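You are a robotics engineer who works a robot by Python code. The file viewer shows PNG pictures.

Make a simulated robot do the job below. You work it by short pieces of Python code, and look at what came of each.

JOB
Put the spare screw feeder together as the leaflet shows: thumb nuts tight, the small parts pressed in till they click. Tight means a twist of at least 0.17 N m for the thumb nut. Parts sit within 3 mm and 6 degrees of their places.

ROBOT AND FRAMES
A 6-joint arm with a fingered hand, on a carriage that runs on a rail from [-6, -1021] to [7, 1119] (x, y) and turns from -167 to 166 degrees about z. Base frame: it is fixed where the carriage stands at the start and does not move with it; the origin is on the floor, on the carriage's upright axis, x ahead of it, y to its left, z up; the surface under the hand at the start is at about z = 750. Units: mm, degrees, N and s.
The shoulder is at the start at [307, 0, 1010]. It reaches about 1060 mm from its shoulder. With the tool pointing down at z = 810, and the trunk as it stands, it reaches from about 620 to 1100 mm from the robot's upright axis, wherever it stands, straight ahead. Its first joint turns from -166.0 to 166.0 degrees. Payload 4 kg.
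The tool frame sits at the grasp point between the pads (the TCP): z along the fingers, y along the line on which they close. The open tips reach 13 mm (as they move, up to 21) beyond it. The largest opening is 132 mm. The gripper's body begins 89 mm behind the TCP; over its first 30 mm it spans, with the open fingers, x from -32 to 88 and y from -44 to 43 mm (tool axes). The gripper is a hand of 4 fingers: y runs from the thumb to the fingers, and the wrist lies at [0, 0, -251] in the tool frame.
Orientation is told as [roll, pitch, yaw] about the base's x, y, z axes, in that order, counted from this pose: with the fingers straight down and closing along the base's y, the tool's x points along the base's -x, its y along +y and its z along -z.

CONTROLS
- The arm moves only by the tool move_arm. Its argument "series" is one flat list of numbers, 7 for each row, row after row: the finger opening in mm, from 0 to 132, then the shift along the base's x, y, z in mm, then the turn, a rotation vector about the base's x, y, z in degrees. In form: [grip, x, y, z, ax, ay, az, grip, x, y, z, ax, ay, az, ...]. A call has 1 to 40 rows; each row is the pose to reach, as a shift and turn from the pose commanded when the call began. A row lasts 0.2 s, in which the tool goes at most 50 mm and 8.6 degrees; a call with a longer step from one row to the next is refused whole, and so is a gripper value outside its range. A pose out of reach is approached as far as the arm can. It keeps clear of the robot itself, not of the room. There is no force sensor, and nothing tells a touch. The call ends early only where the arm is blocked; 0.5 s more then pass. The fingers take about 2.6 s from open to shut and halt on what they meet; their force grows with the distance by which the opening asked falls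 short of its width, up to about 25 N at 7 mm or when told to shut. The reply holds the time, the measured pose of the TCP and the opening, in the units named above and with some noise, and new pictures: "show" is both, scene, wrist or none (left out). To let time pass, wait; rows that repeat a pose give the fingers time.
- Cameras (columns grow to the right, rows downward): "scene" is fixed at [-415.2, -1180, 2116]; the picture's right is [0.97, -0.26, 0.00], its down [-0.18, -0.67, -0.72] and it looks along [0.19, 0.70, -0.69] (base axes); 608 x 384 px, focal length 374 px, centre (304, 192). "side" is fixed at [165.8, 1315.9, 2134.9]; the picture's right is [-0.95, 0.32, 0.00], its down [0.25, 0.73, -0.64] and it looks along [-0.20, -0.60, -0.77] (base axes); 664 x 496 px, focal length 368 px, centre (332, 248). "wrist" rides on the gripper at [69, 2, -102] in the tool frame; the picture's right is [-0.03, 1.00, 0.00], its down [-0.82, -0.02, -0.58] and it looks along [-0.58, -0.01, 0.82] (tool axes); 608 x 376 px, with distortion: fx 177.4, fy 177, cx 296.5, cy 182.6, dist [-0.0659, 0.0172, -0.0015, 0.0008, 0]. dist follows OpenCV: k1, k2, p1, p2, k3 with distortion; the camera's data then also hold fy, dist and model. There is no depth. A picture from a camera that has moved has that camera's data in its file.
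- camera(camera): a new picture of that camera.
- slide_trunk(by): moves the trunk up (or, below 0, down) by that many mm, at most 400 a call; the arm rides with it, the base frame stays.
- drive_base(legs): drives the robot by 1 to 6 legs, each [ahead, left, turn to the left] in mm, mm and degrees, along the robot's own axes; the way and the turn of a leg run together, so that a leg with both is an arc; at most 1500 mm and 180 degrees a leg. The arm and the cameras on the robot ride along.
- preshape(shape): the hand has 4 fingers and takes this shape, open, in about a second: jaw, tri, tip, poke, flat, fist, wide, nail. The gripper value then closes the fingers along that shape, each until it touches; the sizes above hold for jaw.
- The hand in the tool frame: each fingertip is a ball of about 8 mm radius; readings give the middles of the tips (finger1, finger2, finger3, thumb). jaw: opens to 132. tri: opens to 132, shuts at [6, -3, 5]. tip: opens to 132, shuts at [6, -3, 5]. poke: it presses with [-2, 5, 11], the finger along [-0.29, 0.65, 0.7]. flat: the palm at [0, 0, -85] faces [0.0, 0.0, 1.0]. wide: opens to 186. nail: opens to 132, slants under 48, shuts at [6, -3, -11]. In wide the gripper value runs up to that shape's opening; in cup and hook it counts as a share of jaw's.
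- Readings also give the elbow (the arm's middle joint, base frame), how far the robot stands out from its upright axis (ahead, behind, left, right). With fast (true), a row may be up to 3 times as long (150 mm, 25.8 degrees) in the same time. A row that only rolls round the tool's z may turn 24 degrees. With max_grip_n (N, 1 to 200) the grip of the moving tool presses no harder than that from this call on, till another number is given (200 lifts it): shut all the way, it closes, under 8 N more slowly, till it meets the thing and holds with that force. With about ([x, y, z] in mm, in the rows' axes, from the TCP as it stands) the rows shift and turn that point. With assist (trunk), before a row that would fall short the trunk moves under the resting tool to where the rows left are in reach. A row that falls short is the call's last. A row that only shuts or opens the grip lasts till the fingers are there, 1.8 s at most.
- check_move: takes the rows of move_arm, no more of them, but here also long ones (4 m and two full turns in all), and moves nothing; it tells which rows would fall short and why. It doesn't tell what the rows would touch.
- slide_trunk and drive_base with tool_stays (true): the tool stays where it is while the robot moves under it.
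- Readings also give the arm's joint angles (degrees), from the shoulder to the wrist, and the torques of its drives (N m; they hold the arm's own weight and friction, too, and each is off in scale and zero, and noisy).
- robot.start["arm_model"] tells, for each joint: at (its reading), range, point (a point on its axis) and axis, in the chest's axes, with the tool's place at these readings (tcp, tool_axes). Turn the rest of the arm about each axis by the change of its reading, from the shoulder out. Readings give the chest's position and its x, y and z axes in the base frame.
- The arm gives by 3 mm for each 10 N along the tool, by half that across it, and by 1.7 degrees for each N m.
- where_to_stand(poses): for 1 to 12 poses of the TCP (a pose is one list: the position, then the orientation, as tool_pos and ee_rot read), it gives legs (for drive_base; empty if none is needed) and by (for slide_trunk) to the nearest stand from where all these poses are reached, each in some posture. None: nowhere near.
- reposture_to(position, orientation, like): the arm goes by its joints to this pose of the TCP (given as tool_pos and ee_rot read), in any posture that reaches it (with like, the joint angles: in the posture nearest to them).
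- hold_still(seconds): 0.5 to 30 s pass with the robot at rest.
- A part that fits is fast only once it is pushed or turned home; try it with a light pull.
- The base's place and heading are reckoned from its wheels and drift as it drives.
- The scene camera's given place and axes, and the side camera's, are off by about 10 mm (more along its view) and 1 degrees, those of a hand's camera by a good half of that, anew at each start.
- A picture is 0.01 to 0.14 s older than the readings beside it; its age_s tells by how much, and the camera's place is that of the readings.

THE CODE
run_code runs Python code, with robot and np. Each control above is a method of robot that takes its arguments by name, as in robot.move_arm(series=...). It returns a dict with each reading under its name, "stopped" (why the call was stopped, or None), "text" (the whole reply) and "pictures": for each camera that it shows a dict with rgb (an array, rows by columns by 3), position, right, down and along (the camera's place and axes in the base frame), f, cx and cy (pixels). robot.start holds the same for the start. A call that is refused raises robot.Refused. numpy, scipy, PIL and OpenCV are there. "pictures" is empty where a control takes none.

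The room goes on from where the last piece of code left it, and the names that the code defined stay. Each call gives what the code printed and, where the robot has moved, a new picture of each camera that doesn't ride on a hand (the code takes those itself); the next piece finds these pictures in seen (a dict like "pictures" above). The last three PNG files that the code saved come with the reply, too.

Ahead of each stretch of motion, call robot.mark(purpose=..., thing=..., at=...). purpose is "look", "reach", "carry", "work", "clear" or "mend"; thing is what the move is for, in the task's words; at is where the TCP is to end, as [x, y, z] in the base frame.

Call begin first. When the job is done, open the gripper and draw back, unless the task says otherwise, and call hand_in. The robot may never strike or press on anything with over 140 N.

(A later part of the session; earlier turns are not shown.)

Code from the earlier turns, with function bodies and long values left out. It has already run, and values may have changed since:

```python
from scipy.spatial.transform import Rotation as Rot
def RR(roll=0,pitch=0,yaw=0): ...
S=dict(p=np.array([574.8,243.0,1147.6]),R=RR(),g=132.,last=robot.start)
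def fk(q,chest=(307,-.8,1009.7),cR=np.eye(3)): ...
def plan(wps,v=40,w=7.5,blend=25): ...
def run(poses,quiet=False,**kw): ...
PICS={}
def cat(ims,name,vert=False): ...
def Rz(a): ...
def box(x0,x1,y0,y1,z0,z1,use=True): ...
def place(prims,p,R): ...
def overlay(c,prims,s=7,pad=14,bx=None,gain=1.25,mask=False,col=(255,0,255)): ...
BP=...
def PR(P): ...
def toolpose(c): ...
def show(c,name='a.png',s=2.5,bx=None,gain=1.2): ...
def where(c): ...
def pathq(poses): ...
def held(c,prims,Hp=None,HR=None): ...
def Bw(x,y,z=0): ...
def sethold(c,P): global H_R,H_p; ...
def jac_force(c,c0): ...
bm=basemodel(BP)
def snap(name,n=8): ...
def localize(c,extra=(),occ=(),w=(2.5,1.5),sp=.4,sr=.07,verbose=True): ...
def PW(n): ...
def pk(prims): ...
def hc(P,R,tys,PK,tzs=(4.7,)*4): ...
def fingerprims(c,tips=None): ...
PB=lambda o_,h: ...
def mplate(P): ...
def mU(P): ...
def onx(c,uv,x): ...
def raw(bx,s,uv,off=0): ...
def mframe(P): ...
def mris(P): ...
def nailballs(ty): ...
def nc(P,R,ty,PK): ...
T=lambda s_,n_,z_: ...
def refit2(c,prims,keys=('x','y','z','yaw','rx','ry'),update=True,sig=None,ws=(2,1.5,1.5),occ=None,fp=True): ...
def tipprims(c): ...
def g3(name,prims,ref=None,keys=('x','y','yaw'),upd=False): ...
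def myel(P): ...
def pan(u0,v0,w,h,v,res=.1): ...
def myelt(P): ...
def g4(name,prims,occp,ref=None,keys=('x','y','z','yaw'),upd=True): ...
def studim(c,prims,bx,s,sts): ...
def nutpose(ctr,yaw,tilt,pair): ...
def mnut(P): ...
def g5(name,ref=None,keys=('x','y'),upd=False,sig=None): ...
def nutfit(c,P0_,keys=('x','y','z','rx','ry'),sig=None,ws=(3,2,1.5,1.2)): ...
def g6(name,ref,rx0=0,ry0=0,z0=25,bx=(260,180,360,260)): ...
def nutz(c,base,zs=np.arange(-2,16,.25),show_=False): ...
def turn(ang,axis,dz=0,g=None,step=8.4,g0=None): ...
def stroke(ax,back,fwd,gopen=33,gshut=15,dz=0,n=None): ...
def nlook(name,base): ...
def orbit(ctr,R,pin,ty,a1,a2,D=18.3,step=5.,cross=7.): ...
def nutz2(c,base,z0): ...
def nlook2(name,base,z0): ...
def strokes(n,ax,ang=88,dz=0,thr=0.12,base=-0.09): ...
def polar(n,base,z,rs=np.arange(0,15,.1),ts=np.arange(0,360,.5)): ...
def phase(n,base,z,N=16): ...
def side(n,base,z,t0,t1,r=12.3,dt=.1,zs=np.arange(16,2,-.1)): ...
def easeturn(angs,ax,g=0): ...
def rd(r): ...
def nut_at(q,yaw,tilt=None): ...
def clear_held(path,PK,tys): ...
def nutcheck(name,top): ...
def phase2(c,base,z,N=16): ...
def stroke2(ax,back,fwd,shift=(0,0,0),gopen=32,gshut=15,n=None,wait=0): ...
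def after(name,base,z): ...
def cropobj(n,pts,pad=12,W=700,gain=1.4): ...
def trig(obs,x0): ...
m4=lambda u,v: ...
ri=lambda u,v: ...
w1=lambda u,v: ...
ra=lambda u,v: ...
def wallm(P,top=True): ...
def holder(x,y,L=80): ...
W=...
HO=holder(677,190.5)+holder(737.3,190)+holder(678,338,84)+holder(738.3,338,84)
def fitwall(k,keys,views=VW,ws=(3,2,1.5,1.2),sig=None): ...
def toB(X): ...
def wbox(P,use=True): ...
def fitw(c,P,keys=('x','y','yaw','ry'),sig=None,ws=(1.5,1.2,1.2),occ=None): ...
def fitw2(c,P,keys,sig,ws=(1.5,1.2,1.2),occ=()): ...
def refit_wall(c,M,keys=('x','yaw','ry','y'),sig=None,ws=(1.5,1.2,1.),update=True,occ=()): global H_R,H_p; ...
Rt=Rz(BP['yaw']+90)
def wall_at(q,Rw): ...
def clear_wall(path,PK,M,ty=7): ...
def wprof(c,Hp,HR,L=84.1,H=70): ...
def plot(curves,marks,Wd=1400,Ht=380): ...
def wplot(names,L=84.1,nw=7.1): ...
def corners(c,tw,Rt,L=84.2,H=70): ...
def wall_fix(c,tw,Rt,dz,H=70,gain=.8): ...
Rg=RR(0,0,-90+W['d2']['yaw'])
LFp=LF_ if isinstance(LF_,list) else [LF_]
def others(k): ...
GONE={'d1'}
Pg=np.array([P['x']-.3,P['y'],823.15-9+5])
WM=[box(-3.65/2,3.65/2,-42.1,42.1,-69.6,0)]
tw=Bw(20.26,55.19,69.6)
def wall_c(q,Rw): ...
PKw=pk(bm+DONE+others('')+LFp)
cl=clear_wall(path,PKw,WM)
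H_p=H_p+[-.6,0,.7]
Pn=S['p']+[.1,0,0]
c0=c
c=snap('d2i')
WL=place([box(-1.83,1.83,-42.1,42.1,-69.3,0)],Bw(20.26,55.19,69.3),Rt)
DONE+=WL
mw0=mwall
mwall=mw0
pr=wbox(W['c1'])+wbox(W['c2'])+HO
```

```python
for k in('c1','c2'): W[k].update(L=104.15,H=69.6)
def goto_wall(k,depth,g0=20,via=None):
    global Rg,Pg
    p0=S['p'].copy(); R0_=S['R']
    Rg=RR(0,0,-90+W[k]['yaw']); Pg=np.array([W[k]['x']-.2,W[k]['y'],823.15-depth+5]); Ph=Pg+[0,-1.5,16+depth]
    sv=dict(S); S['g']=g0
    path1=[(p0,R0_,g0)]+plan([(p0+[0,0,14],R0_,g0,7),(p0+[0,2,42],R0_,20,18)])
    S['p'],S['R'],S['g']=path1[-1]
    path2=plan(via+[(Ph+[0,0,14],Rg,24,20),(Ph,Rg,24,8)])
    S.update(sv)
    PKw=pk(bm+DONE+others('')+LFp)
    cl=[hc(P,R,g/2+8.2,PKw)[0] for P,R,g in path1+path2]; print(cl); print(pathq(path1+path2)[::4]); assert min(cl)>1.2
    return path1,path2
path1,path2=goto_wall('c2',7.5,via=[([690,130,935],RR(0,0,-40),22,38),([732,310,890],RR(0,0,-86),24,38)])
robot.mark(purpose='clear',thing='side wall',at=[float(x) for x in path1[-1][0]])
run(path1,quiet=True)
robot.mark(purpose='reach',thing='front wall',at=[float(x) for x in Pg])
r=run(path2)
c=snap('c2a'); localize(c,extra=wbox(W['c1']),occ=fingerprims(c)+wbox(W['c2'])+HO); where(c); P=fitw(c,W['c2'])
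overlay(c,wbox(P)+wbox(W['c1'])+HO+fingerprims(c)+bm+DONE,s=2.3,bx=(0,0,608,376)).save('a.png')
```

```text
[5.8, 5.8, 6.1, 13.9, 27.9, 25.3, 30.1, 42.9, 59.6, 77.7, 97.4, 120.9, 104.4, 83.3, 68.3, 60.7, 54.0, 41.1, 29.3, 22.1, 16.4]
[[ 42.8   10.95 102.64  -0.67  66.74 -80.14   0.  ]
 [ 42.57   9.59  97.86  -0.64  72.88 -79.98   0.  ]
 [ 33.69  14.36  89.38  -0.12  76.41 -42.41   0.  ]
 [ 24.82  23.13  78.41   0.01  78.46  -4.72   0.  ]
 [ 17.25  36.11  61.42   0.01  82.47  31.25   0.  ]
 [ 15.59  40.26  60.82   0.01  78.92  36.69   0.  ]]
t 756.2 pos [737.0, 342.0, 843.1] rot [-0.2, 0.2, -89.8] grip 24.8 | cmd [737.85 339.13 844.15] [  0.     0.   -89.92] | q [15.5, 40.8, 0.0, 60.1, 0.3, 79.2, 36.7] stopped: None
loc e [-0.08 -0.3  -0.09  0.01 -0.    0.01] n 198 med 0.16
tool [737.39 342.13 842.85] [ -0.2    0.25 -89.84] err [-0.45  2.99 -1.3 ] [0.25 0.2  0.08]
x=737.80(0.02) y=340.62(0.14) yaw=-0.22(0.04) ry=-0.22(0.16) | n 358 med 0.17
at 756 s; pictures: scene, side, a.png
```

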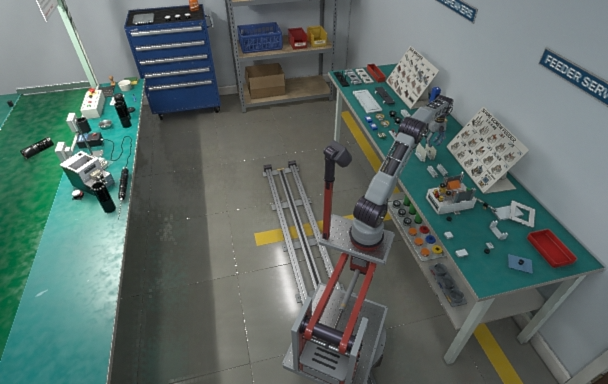

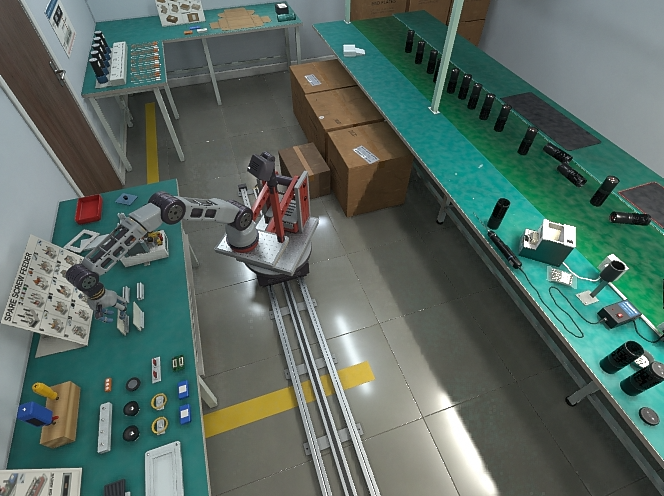

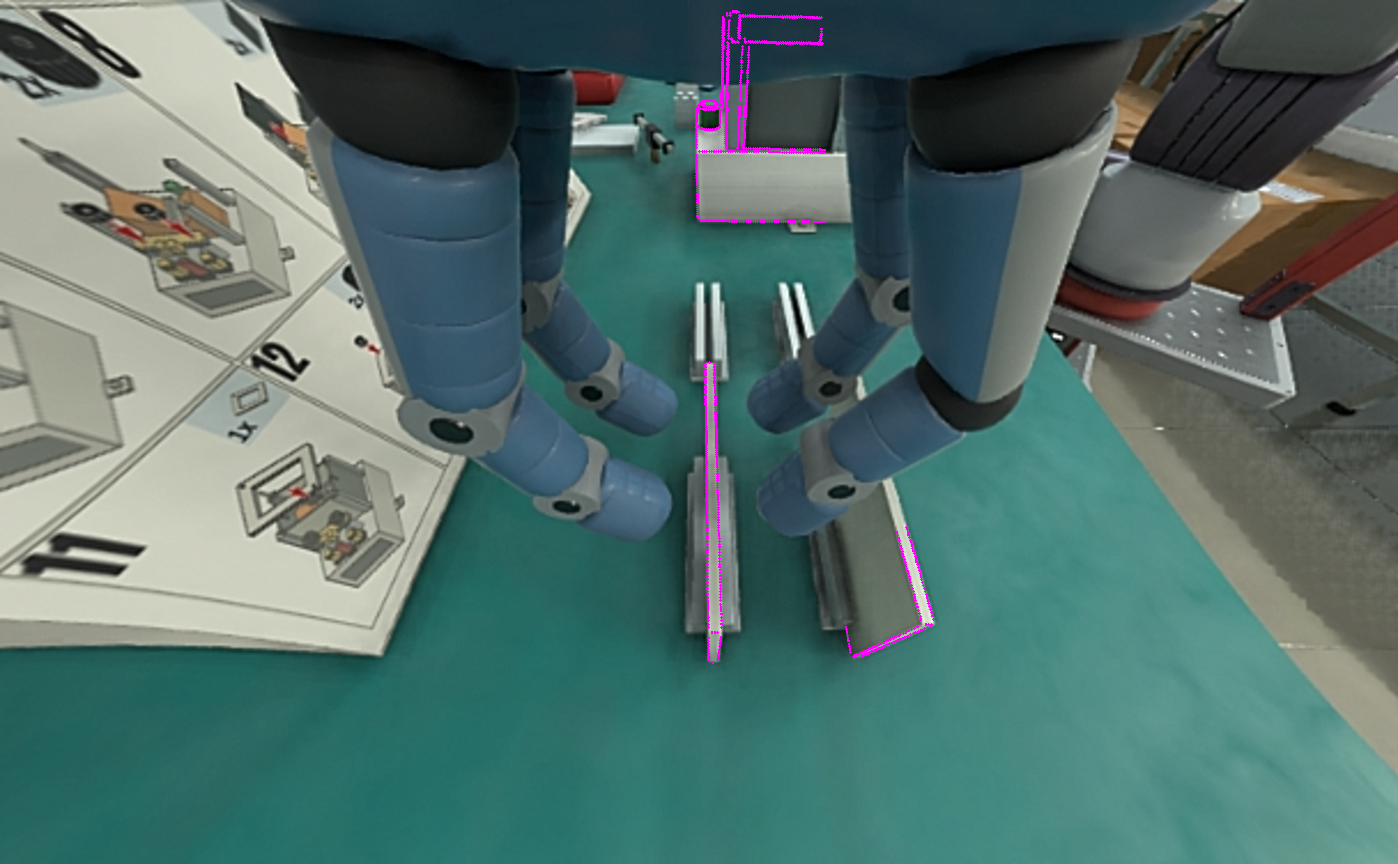

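```python
WM=[box(-3.65/2,3.65/2,-52.07,52.07,-69.6,0)]
def take_wall(k,P,depth,at,thing,extra=()):
    global c,H_p
    p,R=toolpose(c); err=p-c['cmd'][0]
    Pg=np.array([P['x']-.3,P['y'],823.15-depth+5]); Pc=Pg-err*[.8,.8,.9]
    run(plan([(Pc+[0,0,8],Rg,22,6),(Pc,Rg,20,4)]),quiet=True)
    c=snap(k+'b'); localize(c,extra=extra,occ=fingerprims(c)+others('')); p,R=where(c); P=fitw(c,W[k]); o=R.T@(PR(P)[0]-p); print(o,c['tips'])
    assert abs(o[1])<1.5
    sethold(c,P)
    run([(S['p'],S['R'],0)]*2,max_grip_n=18)
    robot.mark(purpose='carry',thing=thing,at=[float(x) for x in at])
    run(plan([(S['p']+[0,0,8],None,0,4),(S['p']+[0,0,26],None,0,7)]),quiet=True); GONE.add(k)
    c=snap(k+'d'); localize(c,extra=extra,occ=fingerprims(c)+others('')+held(c,WM)); p,R=where(c); print(c['tips'])
    refit_wall(c,WM,keys=('x','yaw','ry'),ws=(2,1.5,1.2,1)); print(H_p)
    cat([overlay(c,held(c,WM),s=4,pad=20),wplot([k+'b',k+'d'],L=104.15,nw=0).resize((1100,600))],'a.png')
take_wall('c2',P,7.5,Bw(-24.84,0,67),'front wall',extra=wbox(W['c1']))
```

```text
loc e [-0.34  0.01 -0.41  0.13 -0.01 -0.  ] n 142 med 0.22
tool [737.14 339.93 821.38] [ -0.15   0.3  -89.82] err [-0.72  1.71 -0.44] [0.3  0.15 0.1 ]
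x=738.16(0.03) y=339.43(0.07) yaw=-0.30(0.05) ry=0.04(0.10) | n 421 med 0.24
[-0.49  1.01 -1.78] [[18.6, 17.5, 5.5], [-17.9, 18.2, 6.1], [-17.9, -18.9, 6.3], [17.8, -18.7, 6.0]]
hold [-0.49  1.01 -1.78] [  0.3   -0.12 -89.51]
t 759.0 pos [737.4, 340.5, 822.2] rot [-0.2, 0.3, -89.8] grip 0.0 | cmd [737.86 338.23 821.82] [  0.     0.   -89.92] | q [15.6, 41.0, 0.0, 63.1, 0.3, 75.9, 36.6] stopped: None
loc e [-0.12  0.28 -0.29  0.12  0.01  0.02] n 189 med 0.17
tool [737.28 341.14 847.28] [ -0.16   0.34 -89.86] err [-0.58  2.91 -0.54] [0.34 0.16 0.06]
[[17.8, 7.8, 5.0], [-18.6, 7.1, 5.1], [-18.2, -7.2, 5.1], [18.3, -5.5, 5.3]]
x=0.08(0.03) yaw=-0.15(0.04) ry=-0.01(0.11) | n 316 med 0.16
[-0.5   1.09 -1.78]
at 760 s; pictures: scene, side, a.png
```

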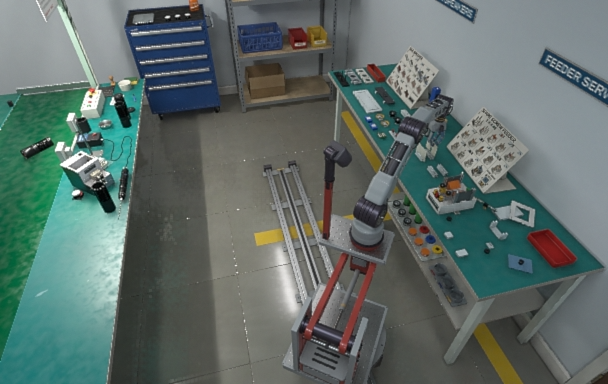

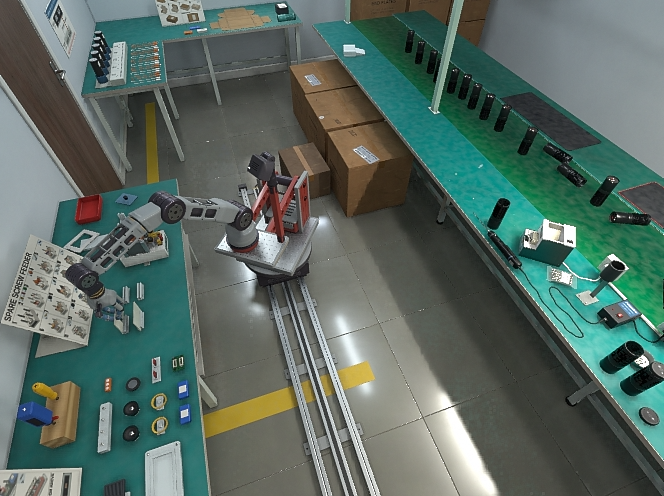

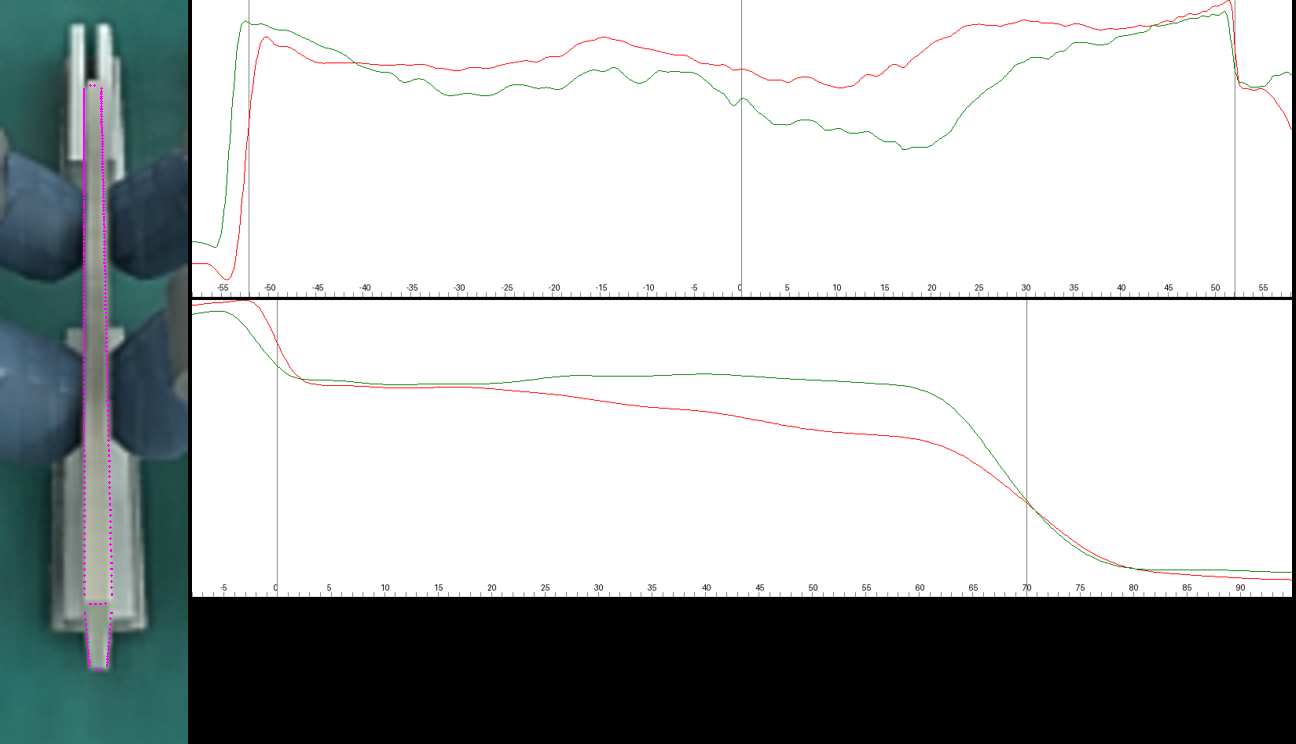

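```python
H_p=H_p+[0,0,-1.35]
tw=Bw(-24.84,0,69.6); Rt=Rz(BP['yaw']); E=np.array([.2,1.6,-.3]); ER=Rot.from_rotvec(np.radians([-.25,-.2,-.05])).as_matrix()
a=wall_at([735,325,905],Rt); b=wall_at([665,130,985],Rt); c_=wall_c(tw+[4,18,104],Rt); d_=wall_c(tw+[0,0,94],Rt); e_=wall_c(tw+[0,0,74],Rt)
path=plan([(a[0],a[1],0,25),(b[0],b[1],0,38),(c_[0],c_[1],0,30),(d_[0],d_[1],0,11),(e_[0],e_[1],0,5)])
PKw=pk(bm+DONE+others('')+LFp); cl=clear_wall(path,PKw,WM); print(cl); print(pathq(path)[::4]); assert min(min(x) for x in cl)>2.
run(path)
c=snap('c2e'); localize(c,occ=fingerprims(c)+held(c,WM)); where(c); refit_wall(c,WM,keys=('x','yaw','ry')); corners(c,tw,Rt,L=104.15,H=69.6)
cat([overlay(c,held(c,WM)+bm+DONE+fingerprims(c),s=5,bx=(255,125,370,325)),cat([wplot(['c2d','c2e'],104.15,0).resize((900,490)),show(c,None,10,(280,262,345,312),1.2)],None,True)],'a.png')
```

```text
[(56.5, 35.9), (74.3, 54.3), (84.1, 50.8), (92.6, 49.4), (107.9, 53.7), (131.5, 70.8), (146.6, 99.1), (120.3, 82.8), (101.4, 59.3), (89.1, 40.7), (86.3, 35.7), (85.9, 35.5), (88.3, 34.5), (88.2, 27.6), (79.1, 17.5), (70.9, 9.0), (66.6, 4.7), (62.4, 2.0), (58.3, 2.0), (54.3, 2.0)]
[[ 15.97  39.    58.94   0.14  82.03  36.16   0.  ]
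 [ 21.48  25.25  72.03   0.33  82.67  30.49   0.  ]
 [ 31.4   11.28  85.64   0.29  83.08  20.57   0.  ]
 [ 43.68   3.45  95.55   0.09  80.94   8.35   0.  ]
 [ 49.25   1.57 100.09   0.05  78.25   2.8    0.  ]]
Traceback (most recent call last):
  File "code258", line 5, in <module>
    PKw=pk(bm+DONE+others('')+LFp); cl=clear_wall(path,PKw,WM); print(cl); print(pathq(path)[::4]); assert min(min(x) for x in cl)>2.
                                                                                                           ^^^^^^^^^^^^^^^^^^^^^^^^^^
AssertionError
at 760 s; pictures: none, as the robot has not moved
```

```python
run(path)
c=snap('c2e'); localize(c,occ=fingerprims(c)+held(c,WM)); where(c); refit_wall(c,WM,keys=('x','yaw','ry')); corners(c,tw,Rt,L=104.15,H=69.6)
cat([overlay(c,held(c,WM)+bm+DONE+fingerprims(c),s=5,bx=(255,125,370,325)),cat([wplot(['c2d','c2e'],104.15,0).resize((900,490)),show(c,None,10,(280,262,345,312),1.2)],None,True)],'a.png')
```

```text
t 764.8 pos [619.1, -44.3, 949.4] rot [-0.2, 0.2, -89.9] grip 0.0 | cmd [619.93 -45.4  950.65] [  0.07   0.05 -89.7 ] | q [49.1, 2.1, 0.0, 101.9, 0.2, 76.1, 3.0] stopped: None
loc e [ 0.85  0.14 -0.1  -0.03 -0.03  0.04] n 969 med 0.21
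tool [619.97 -44.02 949.08] [ -0.15   0.13 -89.81] err [ 0.04  1.38 -1.57] [ 0.08  0.22 -0.11]
x=-0.26(0.02) yaw=-0.48(0.03) ry=0.13(0.09) | n 317 med 0.08
lower corners (across, along, up) [[-1.19, -0.41, 72.88], [-0.03, -0.42, 72.58]] top [-0.42 -0.21 72.73] rot [-0.17  0.15 -0.64]
at 765 s; pictures: scene, side, a.png
```

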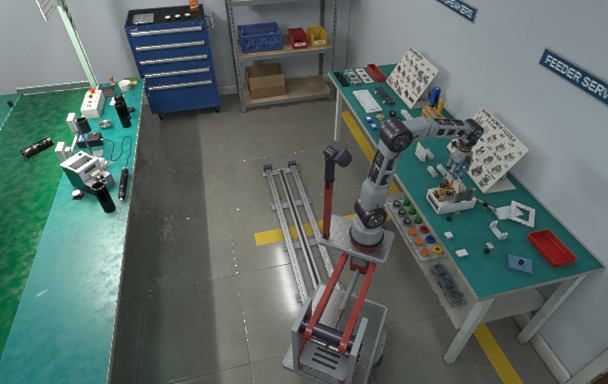

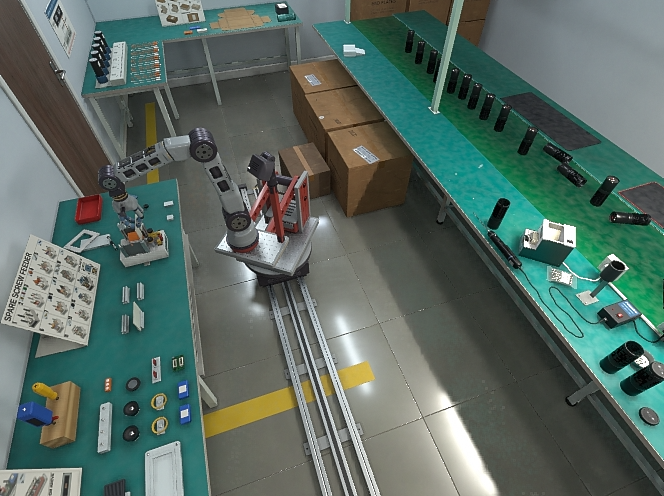

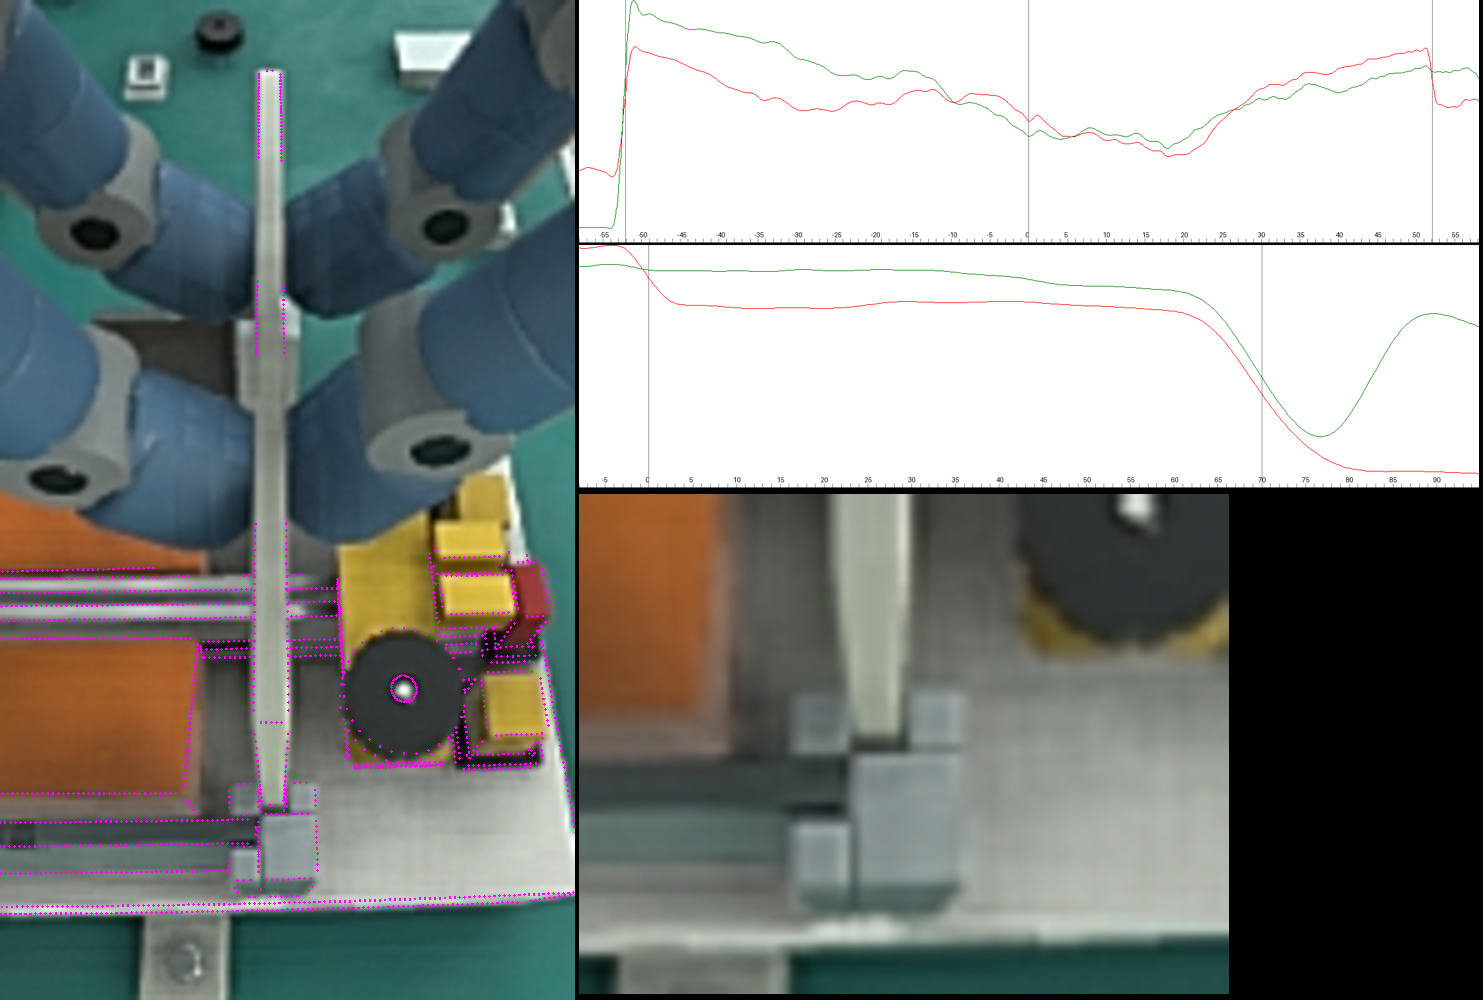

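```python
Rn=Rz(.7)@S['R']; Pn=S['p']+[.45,.2,-1.5]
run([(Pn+[0,0,.7],Rn,0),(Pn,Rn,0),(Pn,Rn,0)],quiet=True)
c=snap('c2f'); localize(c,occ=fingerprims(c)+held(c,WM)); where(c); refit_wall(c,WM,keys=('x','yaw','ry')); corners(c,tw,Rt,L=104.15,H=69.6)
cat([overlay(c,held(c,WM)+bm+DONE+fingerprims(c),s=10,bx=(280,262,345,312)),show(c,None,10,(280,262,345,312),1.2)],'a.png')
```

```text
loc e [ 0.48  0.03 -0.11 -0.03 -0.01  0.07] n 943 med 0.21
tool [620.07 -43.94 948.92] [ -0.17   0.12 -89.08] err [-0.31  1.26 -0.23] [ 0.07  0.24 -0.08]
x=-0.02(0.02) yaw=0.01(0.03) ry=-0.07(0.10) | n 305 med 0.08
lower corners (across, along, up) [[-0.36, -0.34, 72.73], [-0.55, -0.34, 72.41]] top [-0.33 -0.12 72.57] rot [-0.17  0.1   0.1 ]
at 766 s; pictures: scene, side, a.png
```

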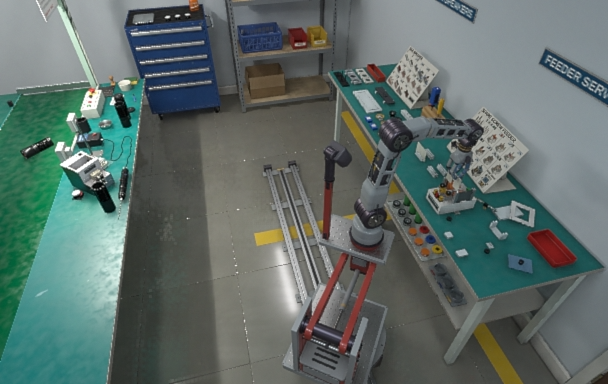

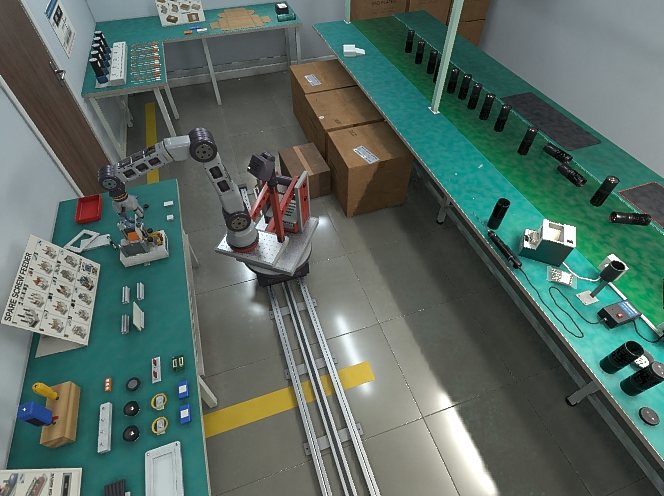

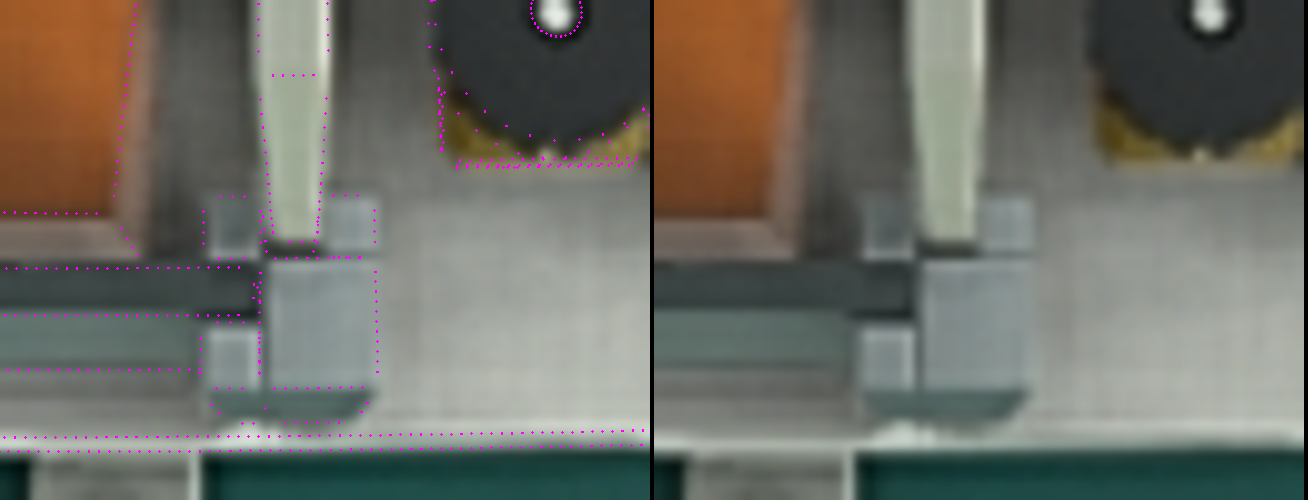

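```python
c0=c; Pn=S['p']+[.15,.4,0]
run([(Pn+[0,0,-.5],S['R'],0)]+[(Pn+[0,0,-1.0*k],S['R'],0) for k in range(1,9)],quiet=True)
c=snap('c2g'); localize(c,occ=fingerprims(c)+held(c,WM)); where(c); refit_wall(c,WM,keys=('x','yaw','ry'),occ=bm); corners(c,tw,Rt,L=104.15,H=69.6); print(c['tq'],jac_force(c,c0),c['tips'])
cat([overlay(c,held(c,WM)+bm+DONE+fingerprims(c),s=4,bx=(255,125,370,325)),wplot(['c2f','c2g'],104.15,0).resize((900,490))],'a.png')
```

```text
loc e [ 0.43  0.58 -0.17  0.02 -0.03 -0.03] n 951 med 0.21
tool [620.08 -43.51 943.36] [ -0.06   0.17 -89.09] err [-0.45  1.28  2.21] [ 0.12  0.13 -0.08]
x=0.01(0.03) yaw=0.13(0.04) ry=0.11(0.10) | n 322 med 0.19
lower corners (across, along, up) [[-0.24, 0.14, 67.13], [-0.65, 0.14, 66.9]] top [-0.32  0.3  67.01] rot [-0.13  0.1   0.23]
[-0.9, -8.44, 0.51, -6.05, 1.08, -0.01, -0.13] [ 0.21 -4.25  7.02] [[17.5, 8.3, 3.6], [-18.6, 7.1, 5.1], [-18.1, -6.8, 4.1], [18.3, -5.5, 5.3]]
at 767 s; pictures: scene, side, a.png
```

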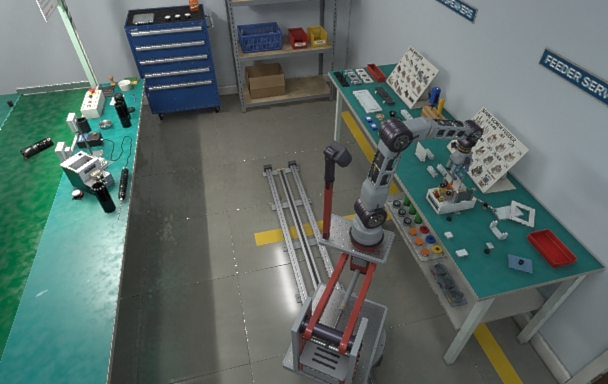

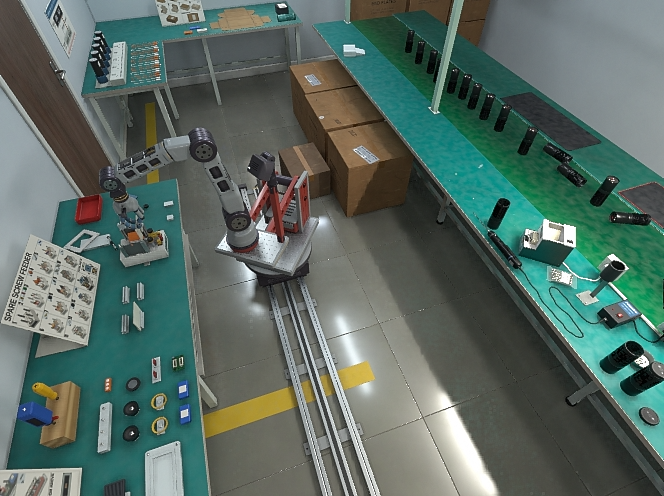

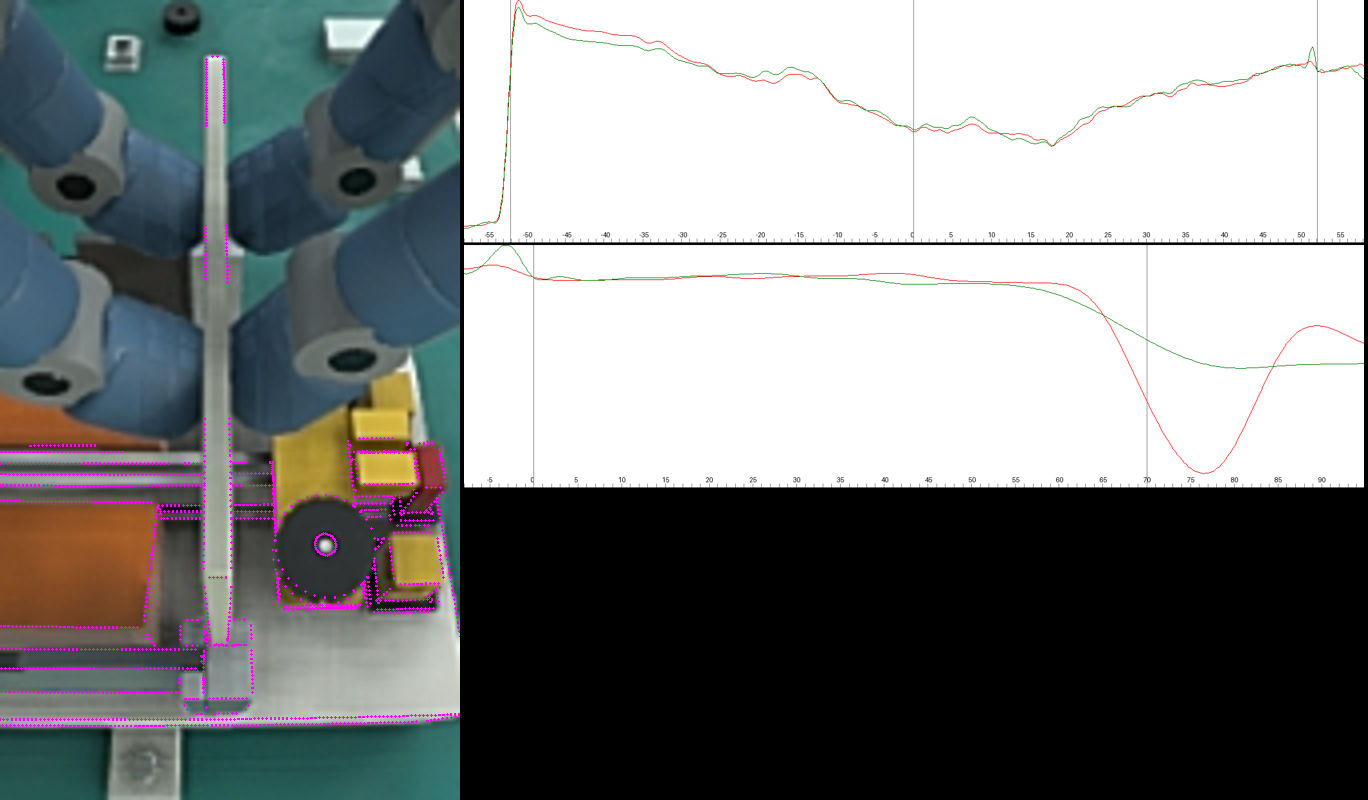

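```python
cat([cat([show(n,None,12,(285,258,340,312),1.15) for n in('c2f','c2g')],None),cat([show(n,None,12,(285,170,340,215),1.3) for n in('c2f','c2g')],None)],'a.png',True)
```

```text
at 767 s; pictures: a.png
```

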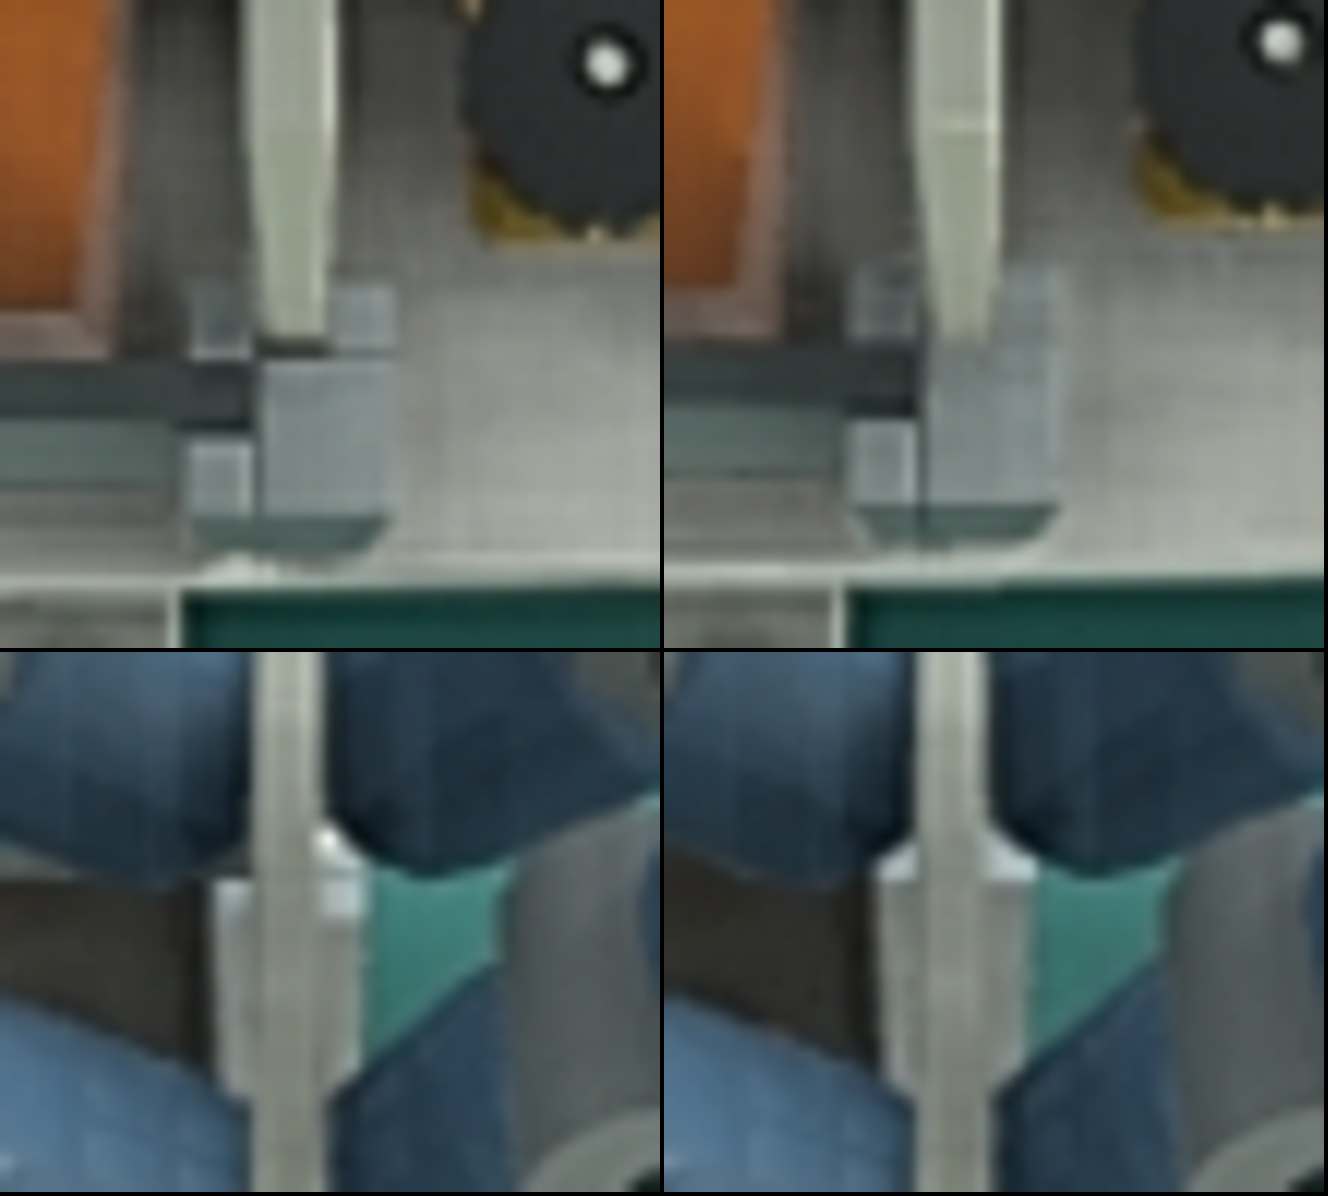

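```python
def force_at(c,c0,pt_tool):
    q=np.array(c['q']); L=S['last']; ch,cR=L['chest position'],np.array(L['chest axes']).T; J=[]
    f=lambda q:(lambda p,R:p+R@pt_tool)(*fk(q,ch,cR))
    for i in(0,1,3,4,5,6):
        dq=np.zeros(7);dq[i]=.01; J.append((f(q+dq)-f(q))/np.radians(.01)/1000)
    dt=(np.array(c['tq'])-np.array(c0['tq']))[[0,1,3,4,5,6]]; w=np.array([3,2,2,8,8,30.]); J=np.array(J)
    F=np.linalg.lstsq(J*w[:,None],dt*w,rcond=None)[0]; return -F.round(1),(dt-J@F).round(2)
print(PICS['c2f']['tq'],PICS['c2g']['tq'])
for x in(52,25,0,-25,-52): print(x,force_at(PICS['c2g'],PICS['c2f'],np.array([x,1,66.])))
cat([overlay('c2g',held(PICS['c2g'],WM)+bm+DONE,s=14,bx=(290,265,335,310)),show('c2g',None,14,(290,265,335,310),1.6)],'a.png')
```

```text
[0.72, -11.03, 0.26, -9.15, 0.01, 0.09, -0.11] [-0.9, -8.44, 0.51, -6.05, 1.08, -0.01, -0.13]
52 (array([ 0.1, -4.5,  6.9]), array([ 0.3 , -0.39,  0.58,  0.06, -0.07, -0.01]))
25 (array([ 0.1, -4. ,  7. ]), array([ 0.1 , -0.44,  0.53,  0.02, -0.06, -0.02]))
0 (array([ 0. , -3.6,  7.1]), array([-0.08, -0.46,  0.53, -0.02, -0.04, -0.02]))
-25 (array([-0. , -3.1,  7. ]), array([-0.27, -0.44,  0.56, -0.05, -0.03, -0.01]))
-52 (array([-0.1, -2.7,  6.9]), array([-0.46, -0.38,  0.62, -0.09, -0.01, -0.01]))
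at 767 s; pictures: a.png
```

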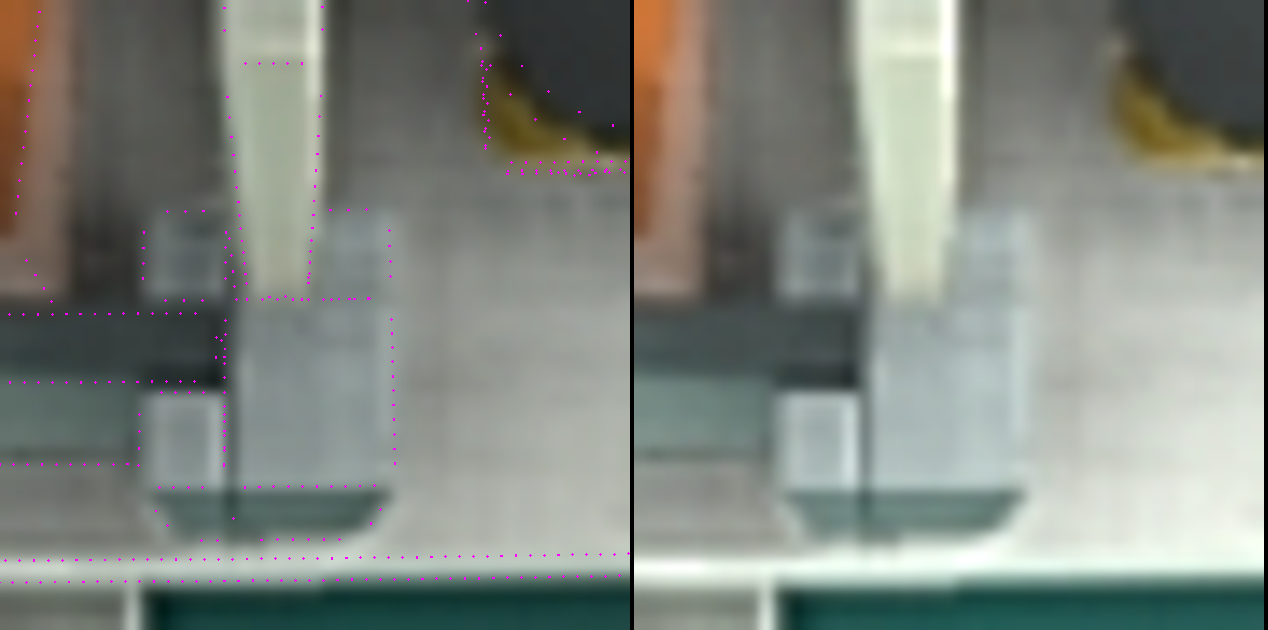

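```python
robot.mark(purpose='mend',thing='front wall',at=[float(x) for x in Bw(-24.84,0,67)])
P1=S['p']+[0,0,2.2]; P2=S['p']+[.55,-.2,3.6]
run([(P1,S['R'],0),(P2,S['R'],0),(P2,S['R'],0)],quiet=True)
c=snap('c2h'); localize(c,occ=fingerprims(c)+held(c,WM)); where(c); refit_wall(c,WM,keys=('x','yaw','ry'),occ=bm); corners(c,tw,Rt,L=104.15,H=69.6); print(c['tq'],force_at(c,PICS['c2f'],np.array([52,1,66.])),c['tips'])
cat([cat([overlay(c,held(c,WM)+bm+DONE,s=14,bx=(290,265,335,310)),show(c,None,14,(290,265,335,310),1.4)],None),wplot(['c2f','c2g','c2h'],104.15,0).resize((1260,600))],'a.png',True)
```

```text
loc e [ 0.51  0.37 -0.02 -0.02 -0.04 -0.01] n 929 med 0.22
tool [620.18 -43.38 943.77] [ -0.12   0.2  -89.07] err [-0.9   1.62 -0.98] [ 0.15  0.2  -0.06]
x=-0.03(0.02) yaw=0.02(0.04) ry=0.05(0.10) | n 321 med 0.17
lower corners (across, along, up) [[-0.26, 0.31, 67.51], [-0.75, 0.31, 67.33]] top [-0.24  0.43 67.42] rot [-0.1   0.21  0.27]
[-0.02, -10.02, 0.33, -8.83, 0.12, 0.13, -0.08] (array([-0.1, -0.9,  1.9]), array([-0.36,  0.17, -0.36, -0.07,  0.08,  0.03])) [[17.8, 7.8, 4.8], [-18.6, 7.1, 5.1], [-18.1, -6.8, 4.1], [18.3, -5.5, 5.3]]
at 768 s; pictures: scene, side, a.png
```

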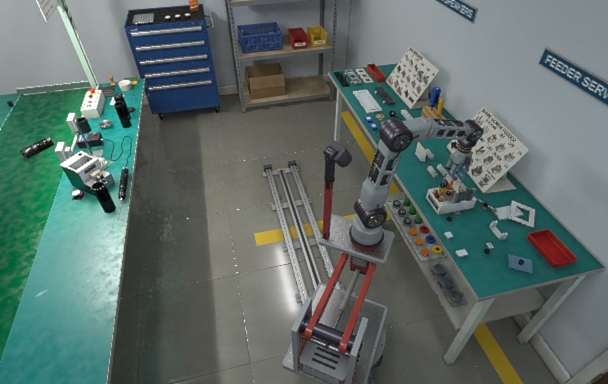

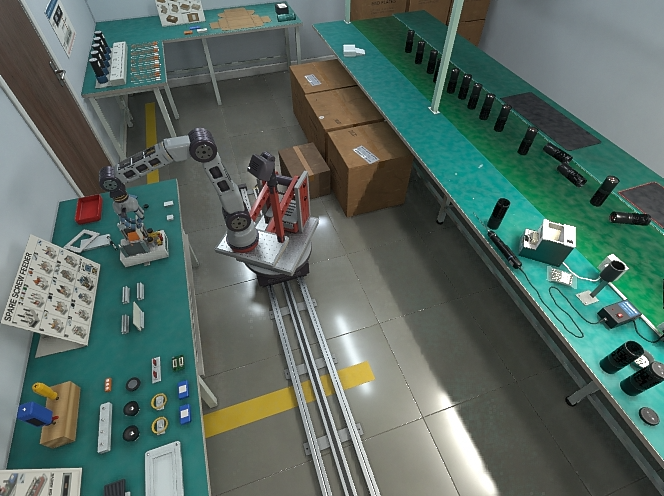

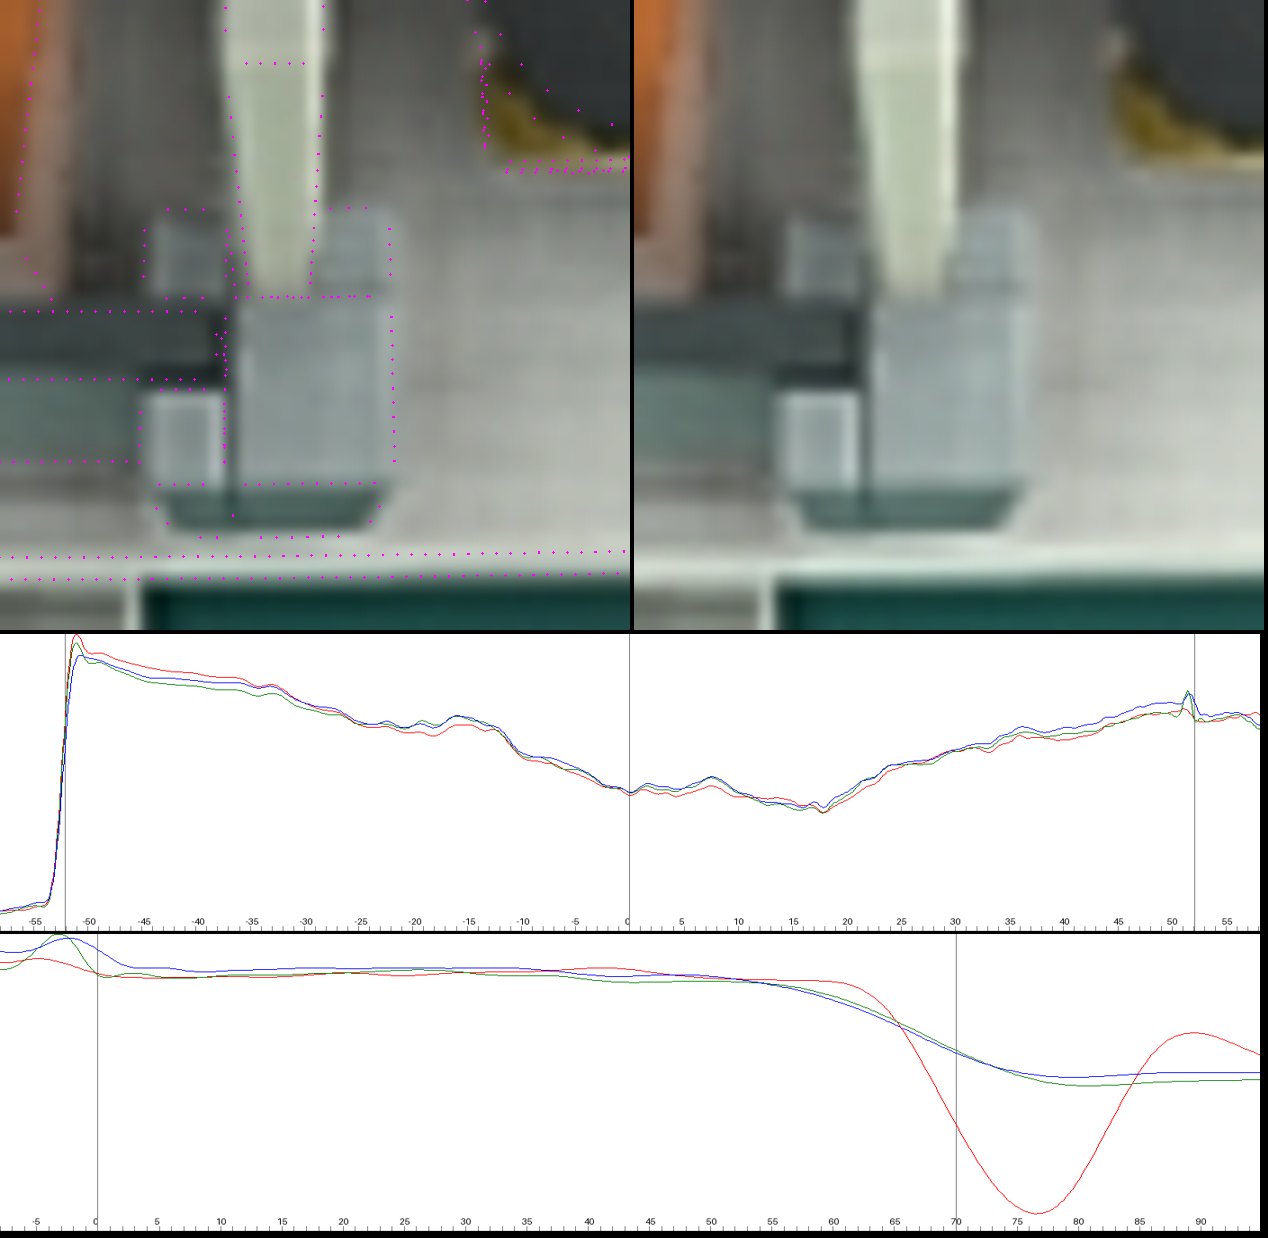

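```python
P2=S['p']+[.15,-.1,1.3]; Rn=Rz(-.2)@S['R']
run([(P2,Rn,0)]*2,quiet=True)
c=snap('c2i'); localize(c,occ=fingerprims(c)+held(c,WM)); where(c); refit_wall(c,WM,keys=('x','yaw','ry'),occ=bm); corners(c,tw,Rt,L=104.15,H=69.6); print(c['tq'],force_at(c,PICS['c2f'],np.array([52,1,66.])),c['tips'])
cat([overlay(c,held(c,WM)+bm+DONE,s=14,bx=(290,265,335,310)),show(c,None,14,(290,265,335,310),1.4)],'a.png')
```

```text
loc e [ 0.94  0.   -0.35  0.02 -0.01  0.04] n 897 med 0.2
tool [620.34 -42.53 944.9 ] [ -0.17   0.13 -89.06] err [-0.89  2.57 -1.15] [0.08 0.24 0.15]
x=-0.01(0.02) yaw=-0.00(0.03) ry=-0.13(0.10) | n 307 med 0.17
lower corners (across, along, up) [[-0.0, 1.09, 68.7], [-0.51, 1.09, 68.4]] top [-0.1   1.29 68.55] rot [-0.17  0.13  0.28]
[1.11, -11.83, 0.37, -8.95, 0.0, 0.2, -0.13] (array([ 0.4,  0.4, -1.1]), array([ 0.25, -0.3 ,  0.46,  0.05, -0.02,  0.  ])) [[17.8, 7.8, 4.8], [-18.6, 7.1, 5.1], [-18.1, -6.8, 4.1], [18.3, -5.5, 5.3]]
at 769 s; pictures: scene, side, a.png
```

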